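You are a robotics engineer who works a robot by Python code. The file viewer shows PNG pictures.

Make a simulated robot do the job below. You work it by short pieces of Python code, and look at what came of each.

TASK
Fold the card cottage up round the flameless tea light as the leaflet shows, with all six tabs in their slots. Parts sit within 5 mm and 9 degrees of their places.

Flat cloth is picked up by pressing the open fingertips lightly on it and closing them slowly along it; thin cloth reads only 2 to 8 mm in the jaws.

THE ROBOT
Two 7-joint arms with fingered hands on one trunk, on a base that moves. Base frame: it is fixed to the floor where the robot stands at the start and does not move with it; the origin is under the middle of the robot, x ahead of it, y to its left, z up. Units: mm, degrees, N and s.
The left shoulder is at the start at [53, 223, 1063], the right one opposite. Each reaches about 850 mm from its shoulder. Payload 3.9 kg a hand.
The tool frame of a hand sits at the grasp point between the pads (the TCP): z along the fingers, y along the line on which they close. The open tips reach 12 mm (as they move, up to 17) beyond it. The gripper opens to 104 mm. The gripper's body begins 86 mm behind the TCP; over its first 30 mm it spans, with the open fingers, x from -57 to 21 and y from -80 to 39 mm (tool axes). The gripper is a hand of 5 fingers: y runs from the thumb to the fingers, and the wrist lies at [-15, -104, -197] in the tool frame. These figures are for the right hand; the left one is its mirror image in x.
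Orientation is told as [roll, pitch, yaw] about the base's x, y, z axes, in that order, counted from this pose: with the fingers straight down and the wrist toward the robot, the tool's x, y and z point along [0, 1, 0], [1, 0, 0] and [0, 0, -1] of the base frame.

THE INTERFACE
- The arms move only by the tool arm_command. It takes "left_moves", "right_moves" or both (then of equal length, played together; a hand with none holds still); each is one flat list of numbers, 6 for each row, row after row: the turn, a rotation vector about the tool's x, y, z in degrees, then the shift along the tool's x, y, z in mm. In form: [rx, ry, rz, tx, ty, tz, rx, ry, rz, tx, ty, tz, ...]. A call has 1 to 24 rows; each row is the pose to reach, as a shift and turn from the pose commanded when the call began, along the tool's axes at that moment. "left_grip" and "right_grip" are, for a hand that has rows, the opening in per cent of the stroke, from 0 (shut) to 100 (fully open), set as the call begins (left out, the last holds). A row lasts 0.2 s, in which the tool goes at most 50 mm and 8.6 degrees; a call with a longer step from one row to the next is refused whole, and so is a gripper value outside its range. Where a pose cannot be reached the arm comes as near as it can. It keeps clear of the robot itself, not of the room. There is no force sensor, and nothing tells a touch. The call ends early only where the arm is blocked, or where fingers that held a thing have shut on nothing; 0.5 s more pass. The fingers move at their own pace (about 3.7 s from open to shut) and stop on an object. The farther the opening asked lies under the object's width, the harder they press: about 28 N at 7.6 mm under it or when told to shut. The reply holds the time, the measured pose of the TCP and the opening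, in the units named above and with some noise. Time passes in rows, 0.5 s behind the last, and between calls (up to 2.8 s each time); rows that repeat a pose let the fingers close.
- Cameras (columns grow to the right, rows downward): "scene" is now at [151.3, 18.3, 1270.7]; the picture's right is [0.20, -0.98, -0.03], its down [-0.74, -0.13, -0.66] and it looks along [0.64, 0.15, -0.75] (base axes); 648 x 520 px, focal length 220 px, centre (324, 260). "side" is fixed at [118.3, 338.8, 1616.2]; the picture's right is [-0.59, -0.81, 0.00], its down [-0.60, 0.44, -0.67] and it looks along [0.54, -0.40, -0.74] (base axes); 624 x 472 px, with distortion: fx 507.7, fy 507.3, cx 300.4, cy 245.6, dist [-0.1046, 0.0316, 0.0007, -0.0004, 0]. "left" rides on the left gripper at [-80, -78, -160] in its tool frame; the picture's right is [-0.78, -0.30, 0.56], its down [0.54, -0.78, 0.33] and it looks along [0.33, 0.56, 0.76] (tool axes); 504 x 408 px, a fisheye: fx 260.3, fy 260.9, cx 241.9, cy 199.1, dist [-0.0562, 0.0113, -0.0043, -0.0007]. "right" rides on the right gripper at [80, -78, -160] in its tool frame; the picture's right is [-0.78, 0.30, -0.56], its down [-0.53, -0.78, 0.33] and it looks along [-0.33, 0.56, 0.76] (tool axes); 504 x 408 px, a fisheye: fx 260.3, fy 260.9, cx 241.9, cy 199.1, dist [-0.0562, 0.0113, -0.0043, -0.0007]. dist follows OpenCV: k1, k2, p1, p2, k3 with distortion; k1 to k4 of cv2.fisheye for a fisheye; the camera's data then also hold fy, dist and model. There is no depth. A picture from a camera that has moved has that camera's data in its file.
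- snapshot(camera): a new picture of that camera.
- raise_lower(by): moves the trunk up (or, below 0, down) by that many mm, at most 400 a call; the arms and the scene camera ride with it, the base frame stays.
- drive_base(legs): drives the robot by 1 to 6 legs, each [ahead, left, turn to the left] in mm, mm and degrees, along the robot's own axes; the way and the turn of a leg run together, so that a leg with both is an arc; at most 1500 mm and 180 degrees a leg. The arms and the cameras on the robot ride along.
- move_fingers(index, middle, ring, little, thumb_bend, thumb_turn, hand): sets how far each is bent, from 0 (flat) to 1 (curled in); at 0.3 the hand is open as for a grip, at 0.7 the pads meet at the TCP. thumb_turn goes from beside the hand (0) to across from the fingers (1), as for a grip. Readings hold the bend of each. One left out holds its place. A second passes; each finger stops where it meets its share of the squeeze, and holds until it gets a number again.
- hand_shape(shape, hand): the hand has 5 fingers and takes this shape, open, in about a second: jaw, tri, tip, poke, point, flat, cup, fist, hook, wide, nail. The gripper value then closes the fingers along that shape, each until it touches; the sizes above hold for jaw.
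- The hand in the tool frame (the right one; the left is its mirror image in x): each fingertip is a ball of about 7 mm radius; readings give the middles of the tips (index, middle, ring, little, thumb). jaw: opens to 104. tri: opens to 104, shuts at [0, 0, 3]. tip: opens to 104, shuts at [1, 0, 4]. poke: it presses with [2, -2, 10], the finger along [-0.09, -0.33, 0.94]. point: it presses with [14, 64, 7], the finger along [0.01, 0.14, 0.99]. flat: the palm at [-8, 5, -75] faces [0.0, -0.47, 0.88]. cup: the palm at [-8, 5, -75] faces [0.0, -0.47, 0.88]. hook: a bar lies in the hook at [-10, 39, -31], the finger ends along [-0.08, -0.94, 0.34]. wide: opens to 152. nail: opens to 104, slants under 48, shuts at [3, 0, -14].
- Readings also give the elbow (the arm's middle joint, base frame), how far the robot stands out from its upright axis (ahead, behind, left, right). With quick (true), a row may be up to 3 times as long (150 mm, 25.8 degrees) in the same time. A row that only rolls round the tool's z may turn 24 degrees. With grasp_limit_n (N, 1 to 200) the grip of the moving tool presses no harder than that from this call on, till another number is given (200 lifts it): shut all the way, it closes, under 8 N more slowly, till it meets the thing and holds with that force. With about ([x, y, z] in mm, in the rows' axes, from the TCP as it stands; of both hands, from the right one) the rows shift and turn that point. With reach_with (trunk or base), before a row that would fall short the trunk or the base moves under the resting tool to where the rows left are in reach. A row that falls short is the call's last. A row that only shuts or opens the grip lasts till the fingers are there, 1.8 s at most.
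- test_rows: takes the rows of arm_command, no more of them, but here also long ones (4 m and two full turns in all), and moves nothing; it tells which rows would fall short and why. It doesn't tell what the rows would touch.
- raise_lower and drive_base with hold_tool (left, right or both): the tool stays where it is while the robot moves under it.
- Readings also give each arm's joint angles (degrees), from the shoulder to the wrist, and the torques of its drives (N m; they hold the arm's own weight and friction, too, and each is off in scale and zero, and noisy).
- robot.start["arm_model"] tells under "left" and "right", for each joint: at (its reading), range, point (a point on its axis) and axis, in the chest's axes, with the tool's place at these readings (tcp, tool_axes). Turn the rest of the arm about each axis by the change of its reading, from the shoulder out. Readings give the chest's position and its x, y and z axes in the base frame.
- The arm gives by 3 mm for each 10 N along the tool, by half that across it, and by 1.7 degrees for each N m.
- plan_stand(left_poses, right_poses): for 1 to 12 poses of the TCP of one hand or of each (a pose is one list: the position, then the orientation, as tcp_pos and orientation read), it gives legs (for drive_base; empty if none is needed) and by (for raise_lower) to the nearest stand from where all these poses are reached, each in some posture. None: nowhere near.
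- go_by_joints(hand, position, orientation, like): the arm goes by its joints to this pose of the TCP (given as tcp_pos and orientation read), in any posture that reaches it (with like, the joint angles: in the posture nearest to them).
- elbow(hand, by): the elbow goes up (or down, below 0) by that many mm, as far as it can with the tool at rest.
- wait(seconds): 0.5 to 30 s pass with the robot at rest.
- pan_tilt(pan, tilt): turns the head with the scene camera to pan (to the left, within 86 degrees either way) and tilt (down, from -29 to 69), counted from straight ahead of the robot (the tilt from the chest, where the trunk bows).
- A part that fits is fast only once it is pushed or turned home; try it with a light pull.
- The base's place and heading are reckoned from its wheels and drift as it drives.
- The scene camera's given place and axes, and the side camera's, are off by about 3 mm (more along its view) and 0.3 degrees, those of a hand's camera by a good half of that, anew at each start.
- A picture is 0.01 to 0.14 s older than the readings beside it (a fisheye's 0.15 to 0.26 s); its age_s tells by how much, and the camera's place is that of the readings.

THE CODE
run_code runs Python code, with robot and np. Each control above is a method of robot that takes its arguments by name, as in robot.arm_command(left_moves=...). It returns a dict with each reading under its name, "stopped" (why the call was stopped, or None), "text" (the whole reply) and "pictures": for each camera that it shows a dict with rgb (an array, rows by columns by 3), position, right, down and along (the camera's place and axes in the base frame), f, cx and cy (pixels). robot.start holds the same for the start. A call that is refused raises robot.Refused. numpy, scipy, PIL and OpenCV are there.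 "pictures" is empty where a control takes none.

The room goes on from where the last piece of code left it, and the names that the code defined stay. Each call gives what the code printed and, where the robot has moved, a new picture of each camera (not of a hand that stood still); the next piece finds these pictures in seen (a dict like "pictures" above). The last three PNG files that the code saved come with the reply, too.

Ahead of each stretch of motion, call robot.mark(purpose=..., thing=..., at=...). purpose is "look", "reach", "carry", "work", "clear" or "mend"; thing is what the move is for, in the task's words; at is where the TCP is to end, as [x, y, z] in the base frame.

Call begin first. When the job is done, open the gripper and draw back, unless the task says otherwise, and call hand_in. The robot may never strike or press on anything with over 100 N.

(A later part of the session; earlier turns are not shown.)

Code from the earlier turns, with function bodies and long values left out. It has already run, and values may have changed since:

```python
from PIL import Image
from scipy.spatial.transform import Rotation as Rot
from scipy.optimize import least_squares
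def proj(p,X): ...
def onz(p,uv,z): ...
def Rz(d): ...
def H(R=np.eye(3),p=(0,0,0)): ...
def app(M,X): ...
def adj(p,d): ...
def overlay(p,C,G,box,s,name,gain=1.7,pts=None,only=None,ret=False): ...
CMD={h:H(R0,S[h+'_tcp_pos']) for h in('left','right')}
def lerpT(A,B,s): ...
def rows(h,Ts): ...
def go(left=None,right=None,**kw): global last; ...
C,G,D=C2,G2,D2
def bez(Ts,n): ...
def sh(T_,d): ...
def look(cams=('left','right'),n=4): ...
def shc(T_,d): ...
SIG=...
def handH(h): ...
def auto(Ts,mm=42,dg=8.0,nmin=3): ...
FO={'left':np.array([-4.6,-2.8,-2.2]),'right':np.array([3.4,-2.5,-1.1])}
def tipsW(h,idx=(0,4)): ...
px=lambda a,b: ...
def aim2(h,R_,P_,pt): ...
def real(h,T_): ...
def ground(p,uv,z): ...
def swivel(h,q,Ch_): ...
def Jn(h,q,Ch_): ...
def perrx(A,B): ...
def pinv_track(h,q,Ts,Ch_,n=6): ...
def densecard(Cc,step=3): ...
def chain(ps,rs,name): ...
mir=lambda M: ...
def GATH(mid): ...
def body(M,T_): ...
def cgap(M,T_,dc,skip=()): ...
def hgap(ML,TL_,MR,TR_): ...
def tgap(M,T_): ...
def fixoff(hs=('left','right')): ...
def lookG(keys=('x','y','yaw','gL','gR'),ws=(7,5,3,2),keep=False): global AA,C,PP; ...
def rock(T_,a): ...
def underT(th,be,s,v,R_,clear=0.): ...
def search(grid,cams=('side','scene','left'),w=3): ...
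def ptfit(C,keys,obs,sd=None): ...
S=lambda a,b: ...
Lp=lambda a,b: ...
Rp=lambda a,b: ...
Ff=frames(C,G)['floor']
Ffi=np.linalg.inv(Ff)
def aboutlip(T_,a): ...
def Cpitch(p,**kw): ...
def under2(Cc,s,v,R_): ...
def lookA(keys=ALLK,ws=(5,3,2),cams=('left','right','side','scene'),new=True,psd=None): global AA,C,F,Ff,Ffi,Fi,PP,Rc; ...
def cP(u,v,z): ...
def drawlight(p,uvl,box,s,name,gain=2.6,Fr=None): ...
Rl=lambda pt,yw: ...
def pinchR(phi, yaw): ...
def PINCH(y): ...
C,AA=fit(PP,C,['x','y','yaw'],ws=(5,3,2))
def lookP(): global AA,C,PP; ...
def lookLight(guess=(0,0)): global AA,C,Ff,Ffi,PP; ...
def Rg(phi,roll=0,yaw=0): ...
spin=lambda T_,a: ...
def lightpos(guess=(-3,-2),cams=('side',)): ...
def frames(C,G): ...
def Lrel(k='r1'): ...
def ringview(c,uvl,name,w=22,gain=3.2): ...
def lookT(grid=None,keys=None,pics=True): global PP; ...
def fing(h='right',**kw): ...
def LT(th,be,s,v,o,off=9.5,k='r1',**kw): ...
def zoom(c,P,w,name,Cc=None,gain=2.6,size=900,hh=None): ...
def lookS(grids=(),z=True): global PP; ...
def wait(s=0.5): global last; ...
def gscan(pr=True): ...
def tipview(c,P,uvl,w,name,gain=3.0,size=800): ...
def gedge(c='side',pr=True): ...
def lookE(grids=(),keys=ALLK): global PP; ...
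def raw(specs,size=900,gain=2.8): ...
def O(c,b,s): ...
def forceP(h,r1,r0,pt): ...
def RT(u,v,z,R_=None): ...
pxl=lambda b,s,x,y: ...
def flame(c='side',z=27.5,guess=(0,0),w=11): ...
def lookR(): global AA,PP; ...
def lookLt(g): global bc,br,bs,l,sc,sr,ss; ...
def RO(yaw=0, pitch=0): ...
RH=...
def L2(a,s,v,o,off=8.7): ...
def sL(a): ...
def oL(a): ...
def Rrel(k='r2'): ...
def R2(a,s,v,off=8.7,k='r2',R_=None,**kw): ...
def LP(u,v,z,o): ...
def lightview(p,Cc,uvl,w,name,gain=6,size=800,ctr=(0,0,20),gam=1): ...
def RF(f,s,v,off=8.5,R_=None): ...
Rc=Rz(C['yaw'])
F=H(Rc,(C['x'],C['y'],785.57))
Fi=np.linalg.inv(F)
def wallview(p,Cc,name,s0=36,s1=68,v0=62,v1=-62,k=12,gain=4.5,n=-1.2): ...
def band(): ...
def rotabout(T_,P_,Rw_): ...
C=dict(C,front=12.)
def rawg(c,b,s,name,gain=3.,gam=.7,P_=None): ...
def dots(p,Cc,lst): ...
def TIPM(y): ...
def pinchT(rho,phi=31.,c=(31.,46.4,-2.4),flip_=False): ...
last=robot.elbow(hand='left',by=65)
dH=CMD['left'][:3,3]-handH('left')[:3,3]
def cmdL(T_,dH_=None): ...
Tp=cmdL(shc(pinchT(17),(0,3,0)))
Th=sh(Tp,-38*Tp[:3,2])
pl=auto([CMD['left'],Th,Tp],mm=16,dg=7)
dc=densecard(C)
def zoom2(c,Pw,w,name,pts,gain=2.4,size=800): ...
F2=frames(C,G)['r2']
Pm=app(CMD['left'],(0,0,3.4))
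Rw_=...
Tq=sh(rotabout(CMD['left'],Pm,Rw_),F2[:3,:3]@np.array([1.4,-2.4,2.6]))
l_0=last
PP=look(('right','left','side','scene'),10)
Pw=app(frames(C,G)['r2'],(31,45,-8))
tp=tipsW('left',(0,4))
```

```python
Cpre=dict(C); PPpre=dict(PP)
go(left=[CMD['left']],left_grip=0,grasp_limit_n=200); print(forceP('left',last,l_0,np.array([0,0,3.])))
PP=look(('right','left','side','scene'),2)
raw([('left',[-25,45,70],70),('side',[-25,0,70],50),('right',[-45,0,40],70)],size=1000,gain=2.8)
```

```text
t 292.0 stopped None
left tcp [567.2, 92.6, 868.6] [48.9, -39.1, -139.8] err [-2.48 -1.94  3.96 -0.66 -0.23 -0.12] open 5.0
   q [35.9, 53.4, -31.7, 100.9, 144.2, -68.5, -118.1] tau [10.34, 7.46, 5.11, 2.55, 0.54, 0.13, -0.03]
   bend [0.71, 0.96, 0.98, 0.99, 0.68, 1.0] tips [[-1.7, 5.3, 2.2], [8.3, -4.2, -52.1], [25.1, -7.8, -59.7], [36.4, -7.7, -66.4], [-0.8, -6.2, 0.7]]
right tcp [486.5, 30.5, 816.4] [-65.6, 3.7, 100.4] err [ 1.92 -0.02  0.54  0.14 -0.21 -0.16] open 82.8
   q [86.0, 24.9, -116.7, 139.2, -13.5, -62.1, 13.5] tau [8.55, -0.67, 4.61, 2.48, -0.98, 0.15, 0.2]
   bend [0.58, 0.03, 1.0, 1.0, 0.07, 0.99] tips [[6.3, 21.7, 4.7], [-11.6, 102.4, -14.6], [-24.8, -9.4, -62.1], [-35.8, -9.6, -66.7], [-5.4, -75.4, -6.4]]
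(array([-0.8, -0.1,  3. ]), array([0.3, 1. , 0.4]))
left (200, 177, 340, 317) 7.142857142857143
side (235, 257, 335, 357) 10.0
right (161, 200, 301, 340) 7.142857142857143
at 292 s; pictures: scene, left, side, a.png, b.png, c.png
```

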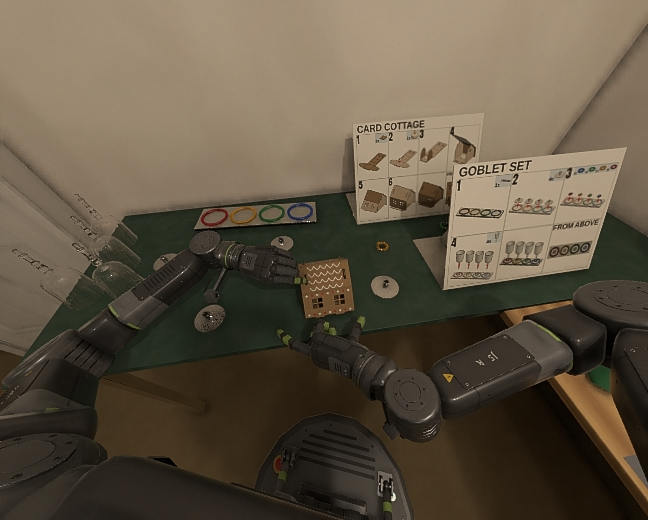

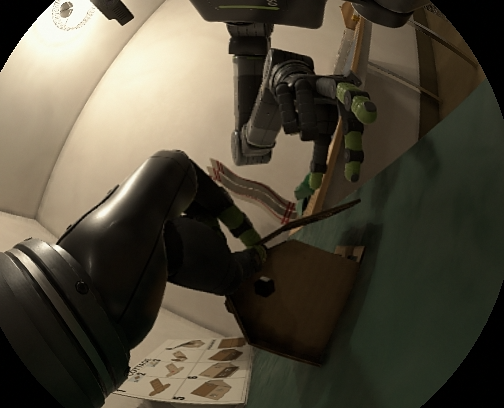

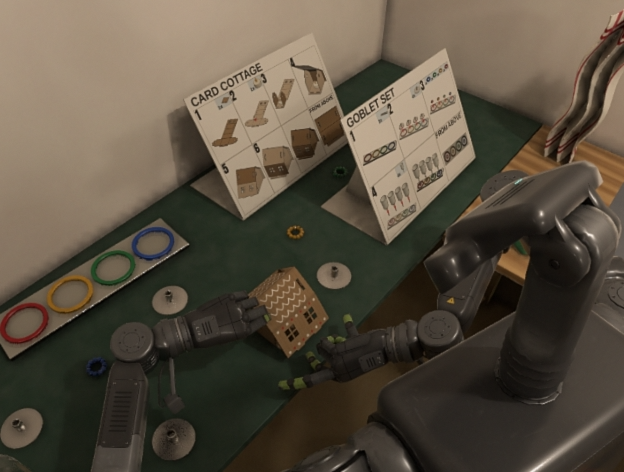

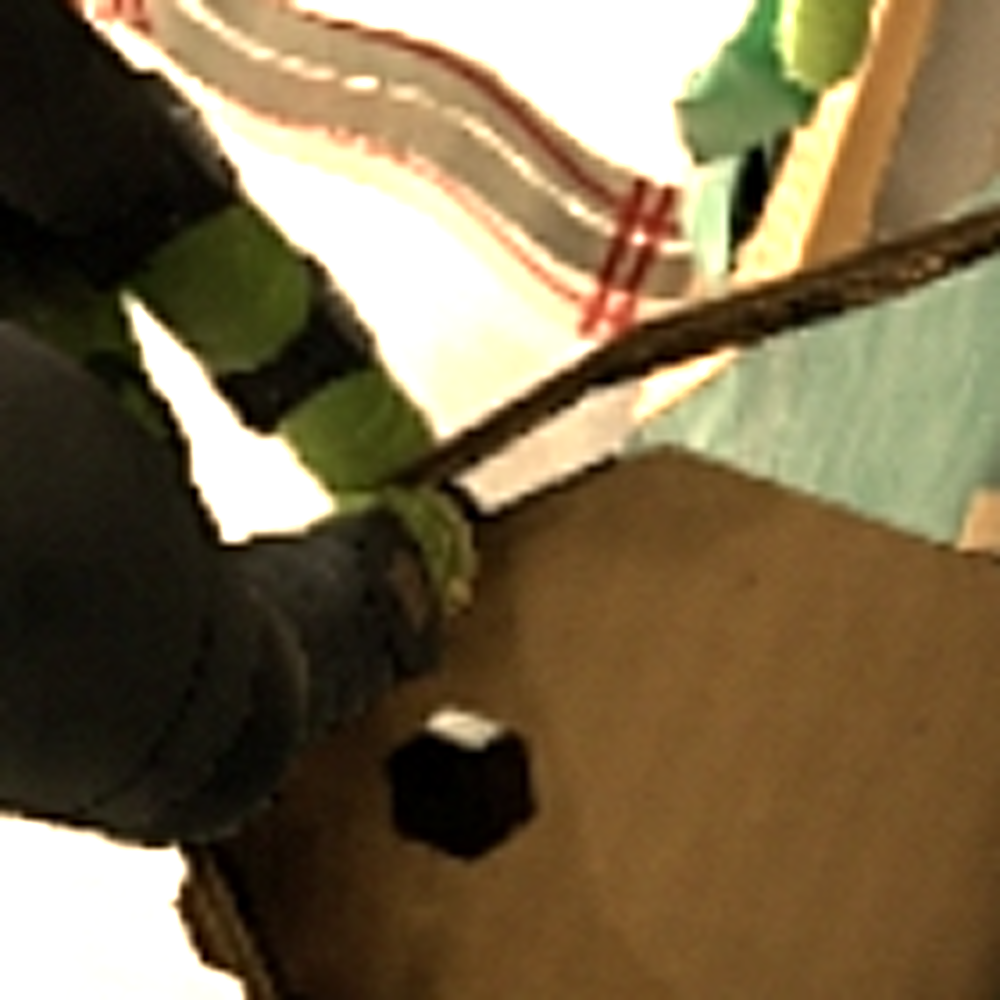

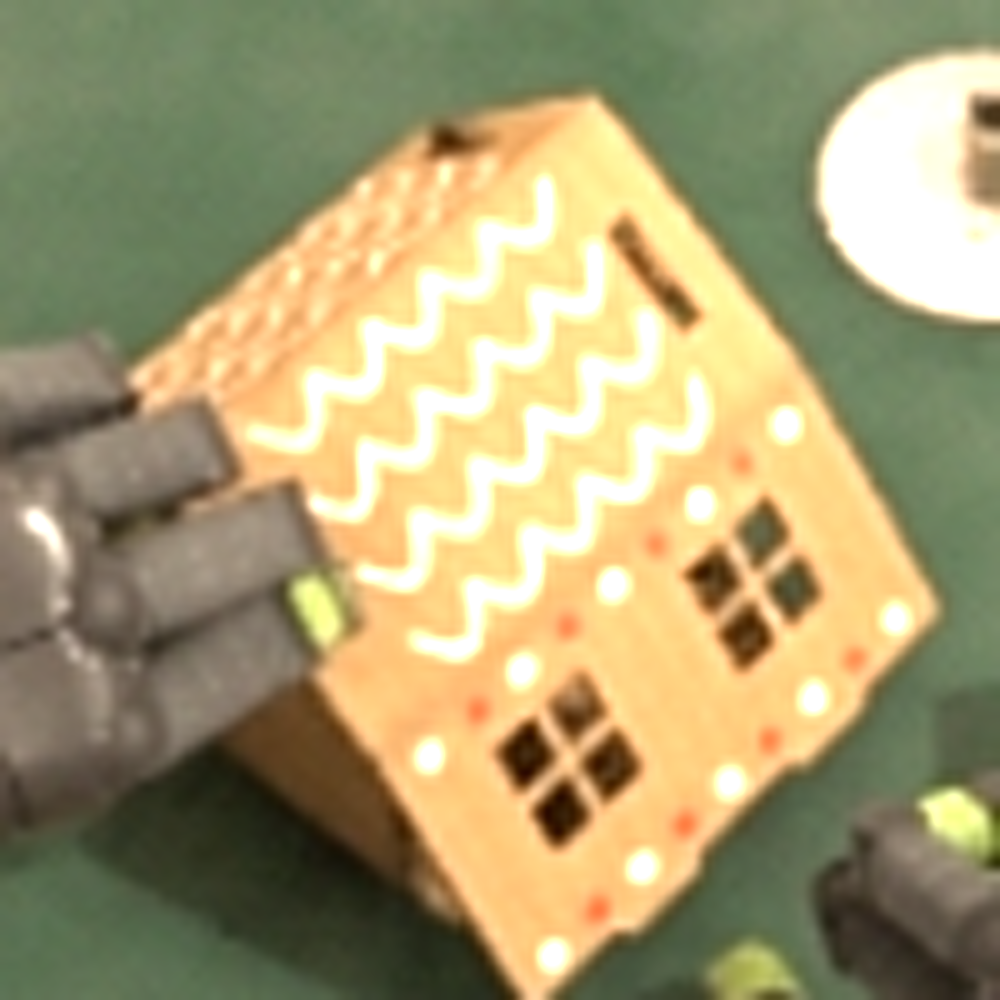

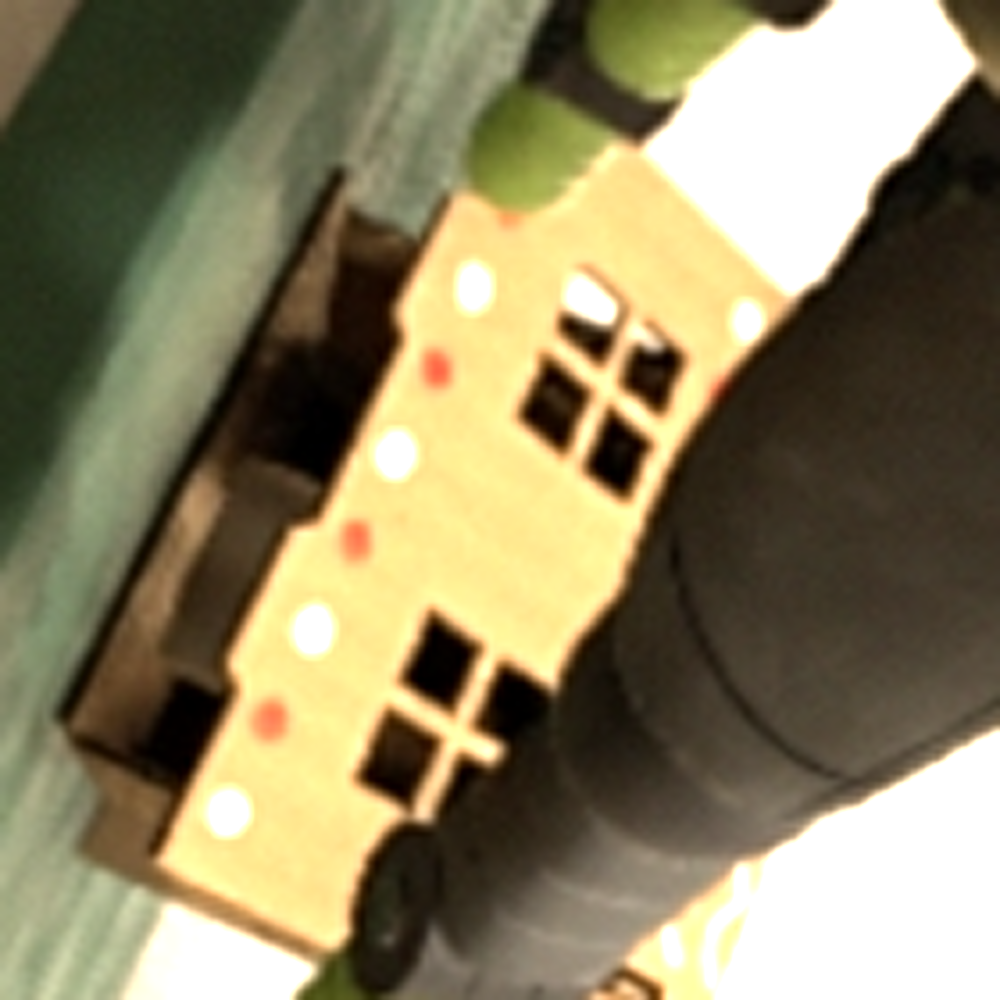

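```python
PP=look(('right','left','side','scene'),10)
ob=O('side',(235,257),10.); oc=O('right',(161,200),7.1429)
obs=[ob('r2',(0,-57.5,-1),590,95),ob('r2',(18.6,-44.2,-1.2),612,220),ob('r2',(43.6,-44.2,-1.2),697,327),ob('front',(58.6,-57.5,-1),940,608),ob('front',(52.8,48.3,-1.2),553,955),ob('front',(52.8,-48.3,-1.2),895,620),ob('front',(7,48.3,-1.2),429,757),ob('front',(7,-48.3,-1.2),787,425),
 oc('floor',(-56.5,44.2,0),342,170),oc('floor',(-56.5,-44.2,0),62,718),oc('front',(52.8,-48.3,-1.2),229,811),oc('front',(52.8,24.1,-1.2),474,287),oc('front',(6.6,48.3,-1.2),747,320)]
C=ptfit(dict(C,yaw=12,r2=79),['x','y','yaw','r2','front'],obs); C=dict(C,onlip=0)
lookA(('r2','front','x','y','yaw'),new=False,ws=(3,2),psd={'r2':2,'front':1}); Lrel('r2'); Rrel('front')
```

```text
{'x': np.float64(600.6), 'y': np.float64(46.6), 'yaw': np.float64(12.4), 'r2': np.float64(83.6), 'front': np.float64(13.5)} [ 1.2  0.1  0.2 -0.2 -0.3 -0.2 -0.1  0.1 -0.1 -0.4  0.  -0.4  0.1 -0.3 -0.2 -0.2  0.9 -0.9  1.2  0.   0.1  0.5 -0.1  0.3 -0.2 -0.2]
{'r2': (83.2, 0.5), 'front': (13.5, 0.8), 'x': (600.4, 0.4), 'y': (47.2, 0.3), 'yaw': (12.6, 0.1)} {'right': 73, 'left': 42, 'side': 102, 'scene': 84} rms 0.26
left [-4.7 -1.9  9.6 -0.6 -0.4 -0.1] idx/mid/thumb in floor [[-30.9, 53.5, 86.6], [-16.2, 99.9, 114.2], [-22.3, 58.6, 80.6]]
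right [ 3.4  5.6  5.9  0.1 -0.2 -0.4] idx/mid/thumb in floor [[-112.1, 32.2, 24.6], [-118.8, 114.7, 43.6], [-121.5, -63.4, 46.2]]
L tips in r2 [[35.3, 53.5, -5.2], [6.7, 99.9, -17.9], [-12.0, 101.7, -17.9], [32.2, 58.6, 4.7]]
R idx in front cam [ 71.5  32.2 -23.9] cmd [ 71.7  29.5 -23.7]
at 292 s; pictures: a.png, b.png, c.png
```

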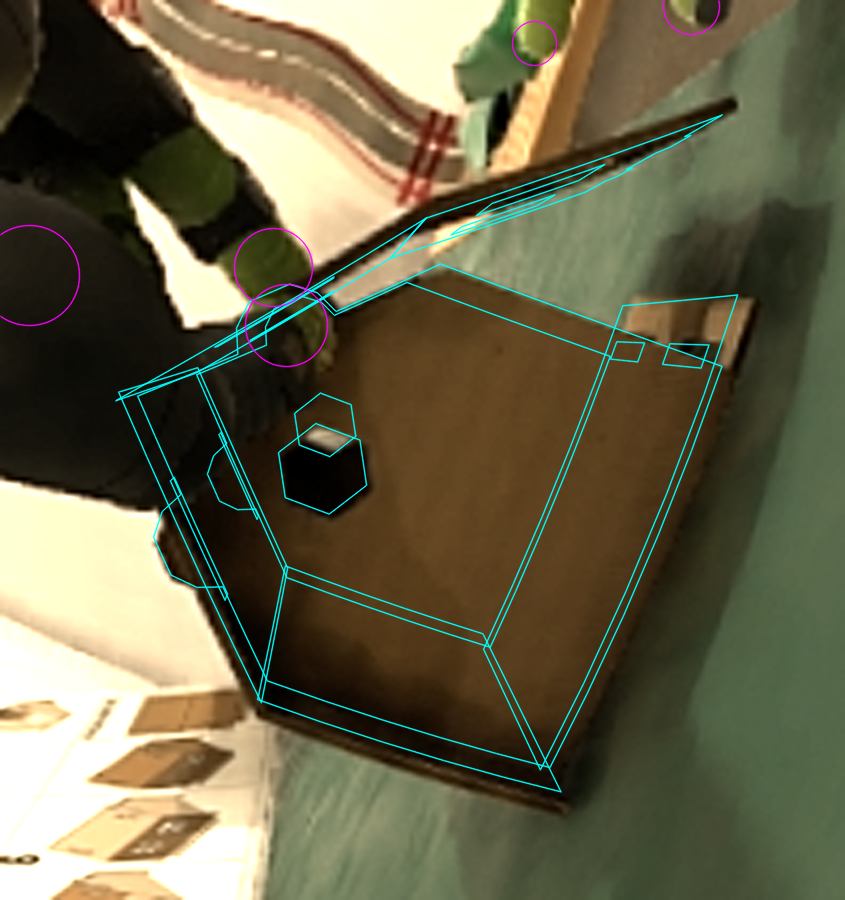

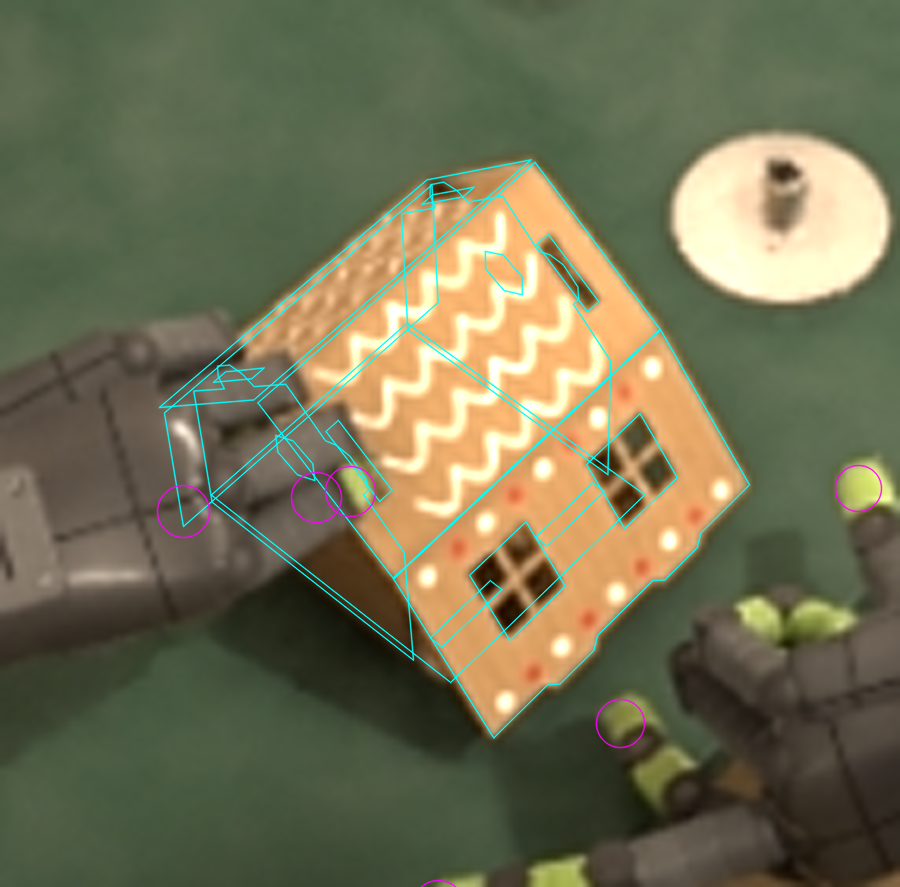

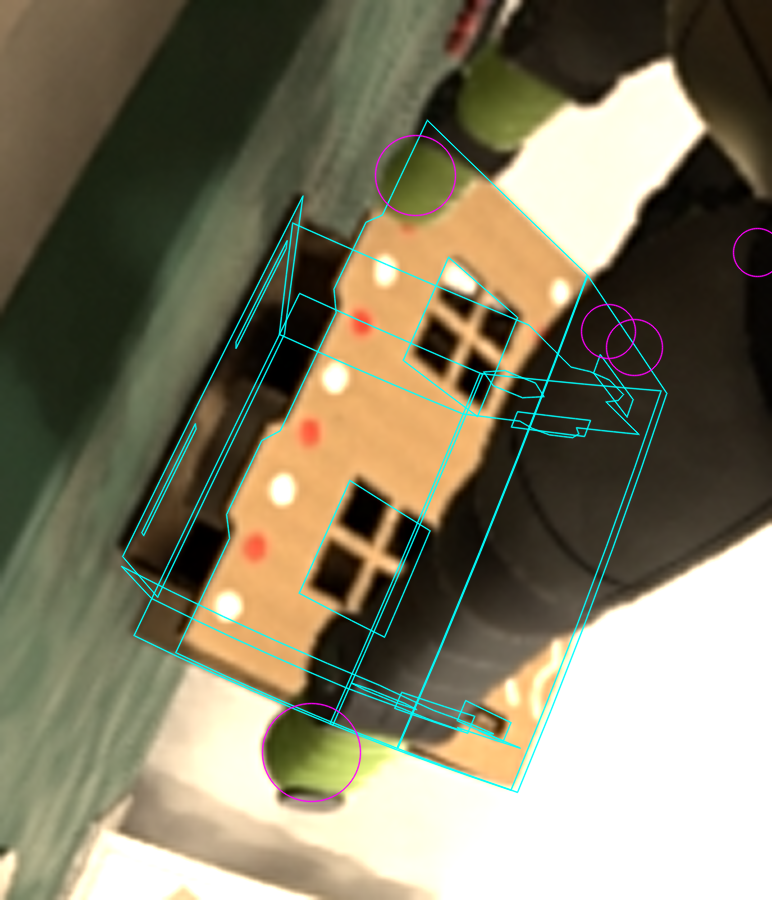

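```python
PP=look(('right','left','side','scene'),24)
rawg('left',(215,185,375,375),7,'a.png',3.2,.65); rawg('right',(160,205,270,350),8,'b.png',2.6,.55); rawg('scene',(280,245,370,330),11,'c.png',2.,.8)
```

```text
at 292 s; pictures: a.png, b.png, c.png
```

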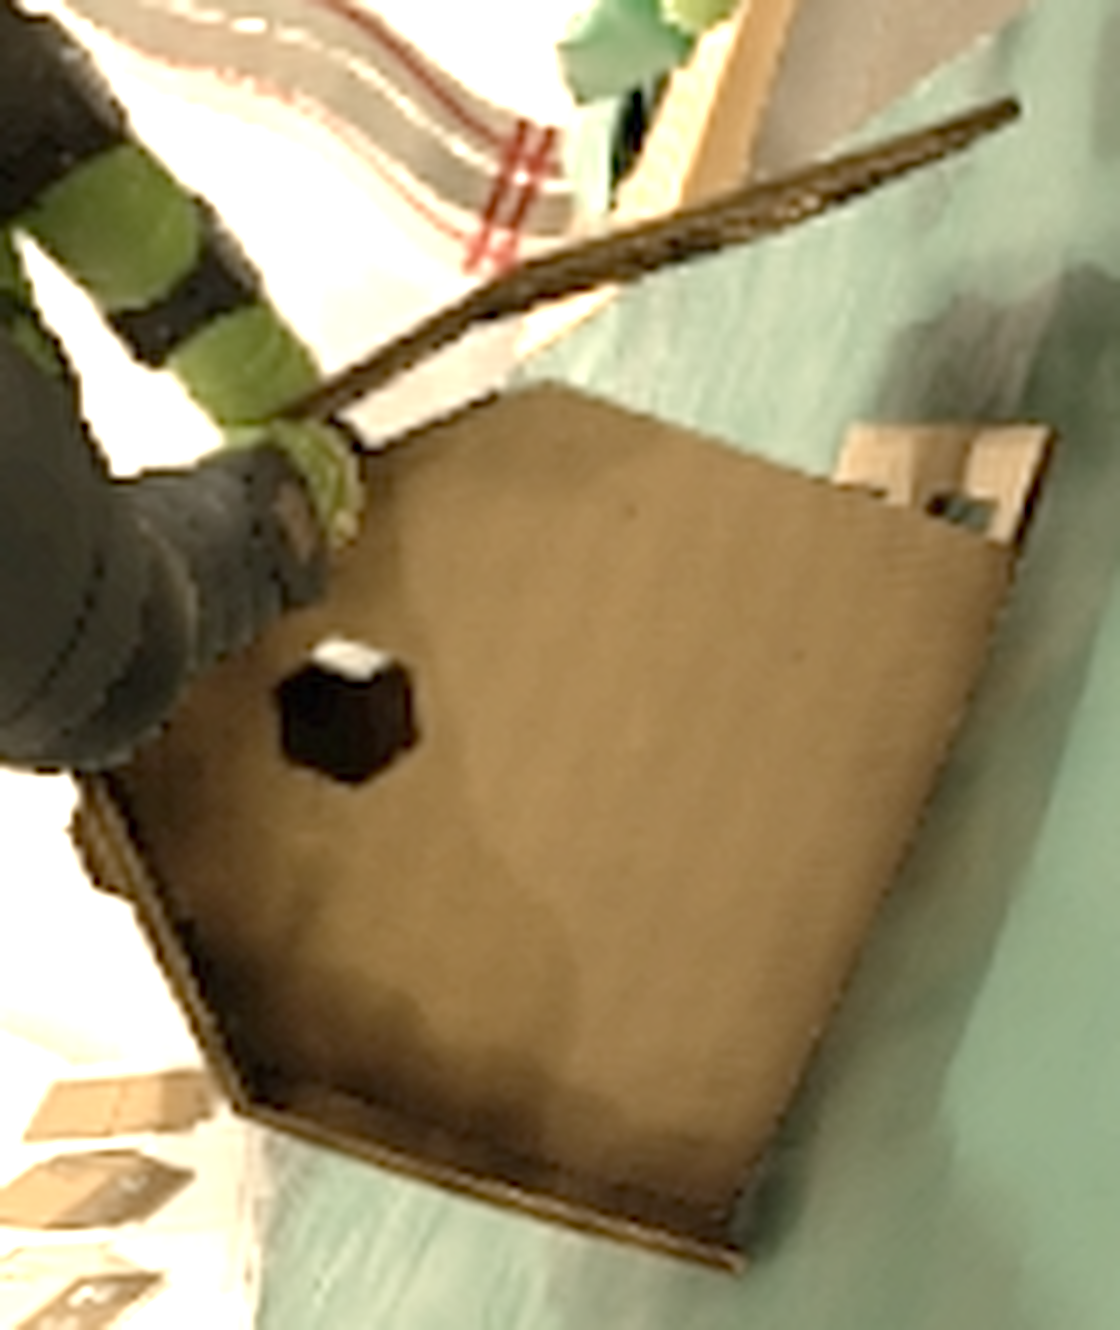

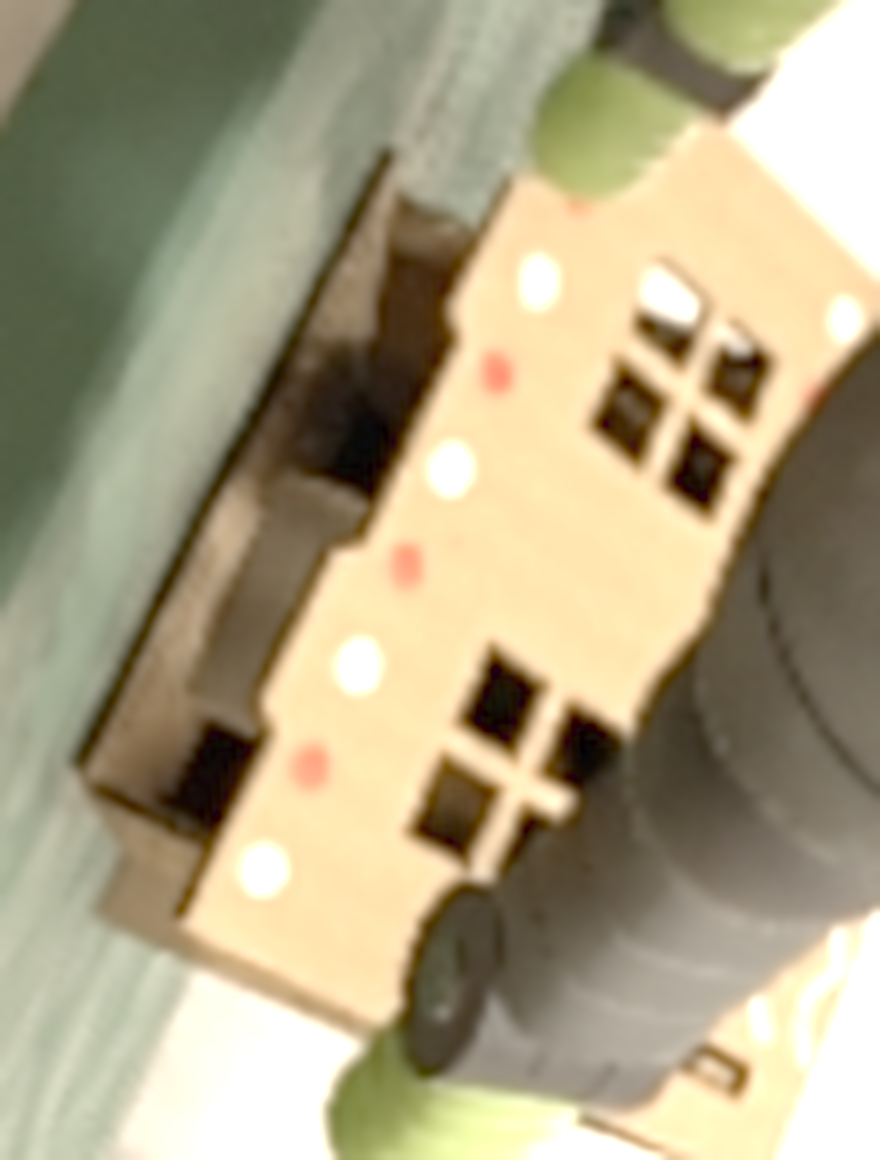

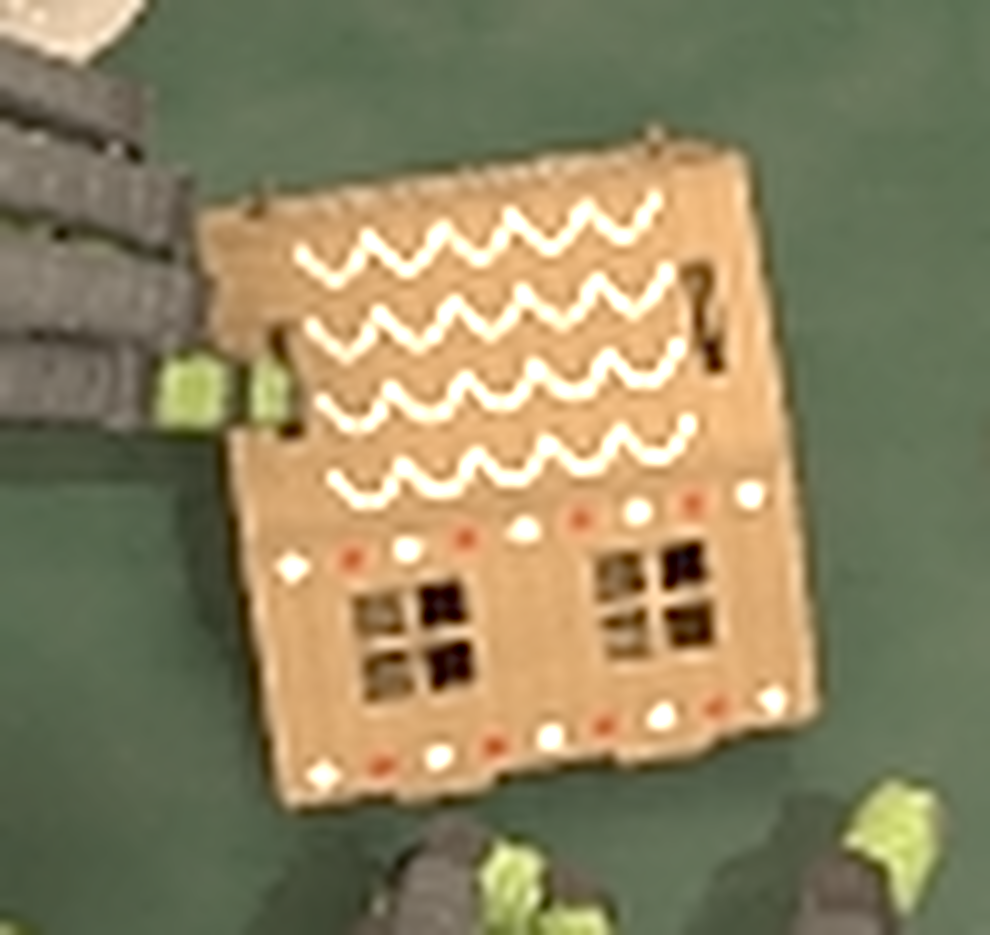

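```python
def bfit(Cc,keys,obs,sd=15.):
    cams=sorted({o[0] for o in obs}); nk=len(keys)
    def f(x):
        C2=dict(Cc,**dict(zip(keys,x[:nk]))); Fr=frames(C2,G); E=x[nk:].reshape(-1,6); A={c:adj(PP[c],D[c]+E[i]) for i,c in enumerate(cams)}
        return np.concatenate([(proj(A[c],app(Fr[k],X))-uv)/.4 for c,k,X,uv in obs]+[E[i]/SIG[c] for i,c in enumerate(cams)]+[(x[:nk]-[Cc[k] for k in keys])/sd])
    s=least_squares(f,np.r_[[Cc[k] for k in keys],np.zeros(6*len(cams))]); E=s.x[nk:].reshape(-1,6)
    print({k:round(float(v),1) for k,v in zip(keys,s.x)},(s.fun[:2*len(obs)]*.4).round(1))
    return dict(Cc,**dict(zip(keys,s.x[:nk]))),{c:adj(PP[c],D[c]+E[i]) for i,c in enumerate(cams)}
def setF():
    global Ff,Ffi,Rc,F,Fi
    Ff=frames(C,G)['floor']; Ffi=np.linalg.inv(Ff); Rc=Rz(C['yaw']); F=H(Rc,(C['x'],C['y'],785.57)); Fi=np.linalg.inv(F)
oa=O('left',(215,185),7.); oc=O('right',(160,205),8.); od=O('scene',(280,245),11.)
obs2=obs[:8]+[oa('back',(0,57.5,0),742,1263),oa('back',(60,57.5,0),245,1105),oa('floor',(-42.6,45,59),545,380),oa('floor',(-42.6,45,1),1018,548),oa('floor',(-56.5,44.2,1),1050,425),oa('floor',(-56.5,-44.2,1),848,425),oa('floor',(0,45.5,65.3),348,712),oa('front',(58.6,57.5,0),1018,103),
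 oc('floor',(-56.5,44.2,0),390,150),oc('floor',(-56.5,-44.2,0),78,765),oc('back',(0,-57.5,0),95,912),oc('front',(52.8,24.1,-1.2),539,283),oc('front',(52.8,0,-1.2),451,468),oc('front',(52.8,-24.1,-1.2),357,665),oc('front',(52.8,-48.3,-1.2),263,869),oc('front',(6.6,48.3,-1.2),845,321),
 od('front',(6.8,48.3,-1.2),291,566),od('front',(6.8,-48.3,-1.2),750,494),od('front',(52.8,48.3,-1.2),324,775),od('front',(52.8,-48.3,-1.2),772,699)]
C,AA=bfit(dict(C,onlip=1,pitch=.2,roll=.2),['x','y','yaw','r2','front','pitch','roll'],obs2); setF(); Lrel('r2')
def lightlat(c,uvs):
    out=[]
    for uv in uvs:
        o=app(Ffi,np.array(AA[c]['position'])); P_=app(Ffi,onz(AA[c],uv,790.)); d=(P_-o)[:2]; d/=np.linalg.norm(d); n=np.array([-d[1],d[0]]); out.append(o[:2]@n)
    print('normal',n.round(2),'offsets',np.round(out,1),'centre',round(np.mean(out),1))
lightlat('right',[oc('',0,330,478)[3],oc('',0,225,722)[3]])
lightview(AA['right'],C,(0,1),45,'a.png',gain=5,ctr=(-15,0,8))
```

```text
{'x': 600.9, 'y': 47.2, 'yaw': 11.9, 'r2': 82.0, 'front': 15.1, 'pitch': 0.0, 'roll': -0.2} [ 1.   0.3 -0.  -0.1 -0.4 -0.  -0.   0.4 -0.6 -0.2  0.1 -0.2 -0.3 -0.2 -0.1 -0.   0.1 -0.4 -0.8  0.6  0.8 -1.1 -0.9 -1.  -0.2  0.   0.5  1.2  0.7  0.5 -0.4
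  0.4 -0.4 -0.7 -0.3 -0.5  0.5  0.3 -0.1  0.1  0.1  0.3  0.4  0.3  0.4  0.2 -0.5 -0.2 -0.1 -0.5  0.4  0.5 -0.6 -0.5  0.1  0.7]
L tips in r2 [[34.5, 48.8, -5.7], [6.6, 95.4, -19.5], [-12.1, 97.3, -19.9], [31.2, 54.0, 4.1]]
normal [-0.14  0.99] offsets [ 15.7 -24. ] centre -4.2
at 292 s; pictures: a.png
```

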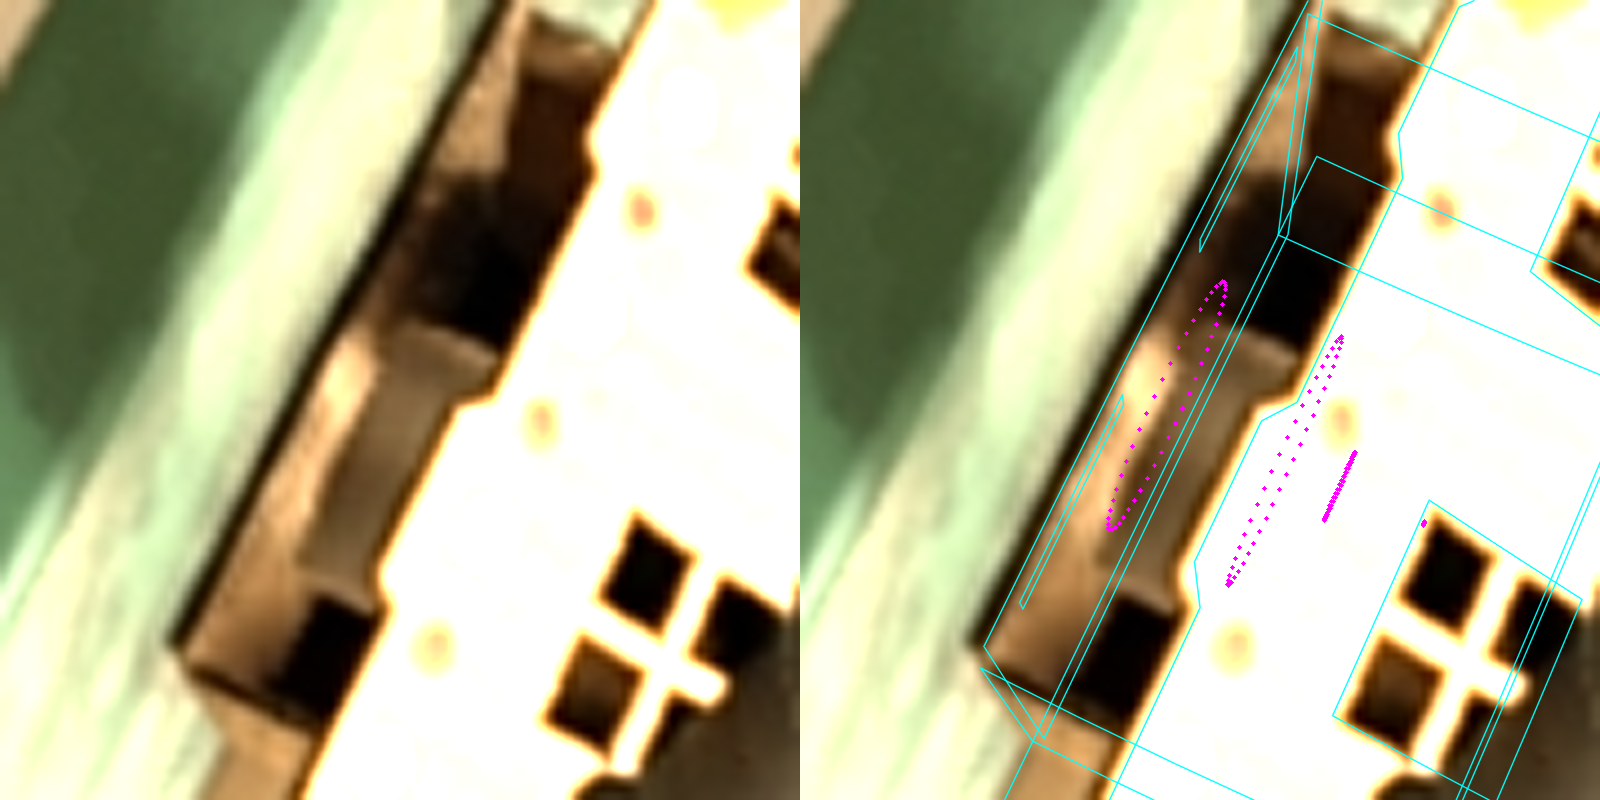

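```python
L0=CMD['left'].copy()
pl=[shc(L0,np.array([-3,3,10.])*f) for f in np.linspace(0.05,1,10)**2]
pr=bez([CMD['right'],shc(CMD['right'],(-26,-4,0))],5)
print(robot.test_rows(right_moves=rows('right',pr))['text'].split('\n')[0])
print([cgap(RH,shc(pr[-1],(-3,0,0)),densecard(dict(C,r2=a)))[0] for a in(80,72,64,56,48)],[cgap(RH,shc(CMD['right'],(-3,0,0)),densecard(dict(C,r2=a)))[0] for a in(80,72,64,56,48)])
```

```text
every row is in reach
[43.7, 34.4, 31.8, 30.8, 30.4] [17.9, 10.6, 10.0, 5.0, 6.2]
at 292 s; pictures: scene, side
```

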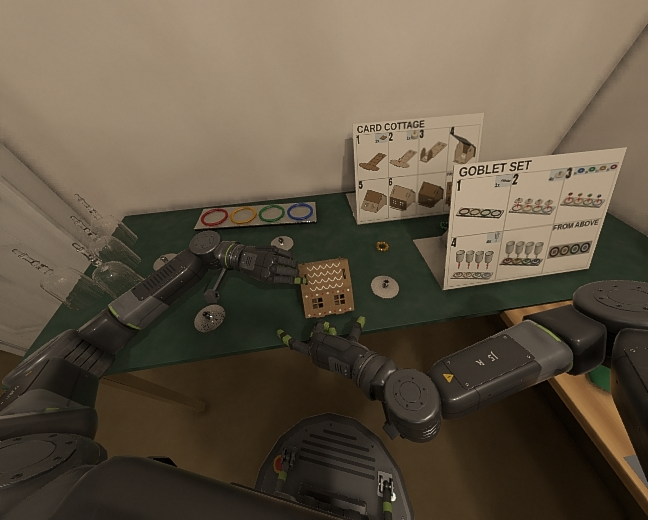

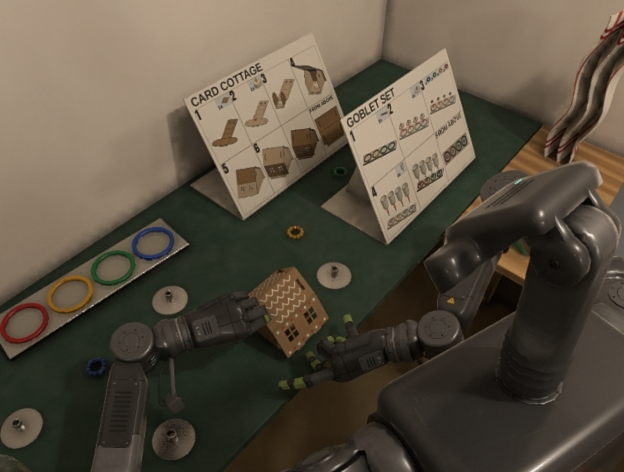

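```python
pr=bez([CMD['right'],shc(CMD['right'],(-16,-4,8))],4)
robot.mark(purpose='mend',thing='second roof half, let it rise',at=pl[-1][:3,3].round(0).tolist())
go(left=pl,right=pr,left_grip=52)
PP=look(('right','left','side','scene'),16)
rawg('left',(215,165,385,385),6,'a.png',3.2,.65); rawg('right',(150,205,290,360),7,'b.png',2.6,.55); rawg('side',(230,255,350,375),8,'c.png',2.,.8)
```

```text
t 294.4 stopped None
left tcp [566.5, 95.6, 877.7] [48.2, -38.9, -139.2] err [ 0.38 -1.25  3.06 -0.12 -0.03  0.04] open 55.1
   q [36.3, 54.5, -31.1, 102.3, 144.3, -68.0, -116.4] tau [12.08, 7.17, 5.49, 3.01, 1.08, 0.04, -0.03]
   bend [0.49, 0.93, 0.95, 0.96, 0.48, 1.0] tips [[0.4, 33.8, 4.6], [8.2, -3.7, -47.0], [25.2, -6.6, -55.6], [36.8, -8.9, -61.5], [0.1, -35.7, 3.4]]
right tcp [470.6, 24.2, 824.6] [-65.6, 3.7, 100.4] err [ 0.85  0.88  0.74  0.14 -0.21 -0.16] open 82.8
   q [85.9, 25.9, -117.0, 142.8, -13.7, -64.8, 12.4] tau [8.49, -0.84, 4.45, 2.56, -1.0, 0.15, 0.19]
   bend [0.58, 0.03, 1.0, 1.0, 0.07, 0.99] tips [[6.3, 21.7, 4.7], [-11.6, 102.4, -14.6], [-24.8, -9.4, -62.1], [-35.8, -9.6, -66.7], [-5.4, -75.4, -6.4]]
at 294 s; pictures: scene, right, left, side, a.png, b.png, c.png
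```

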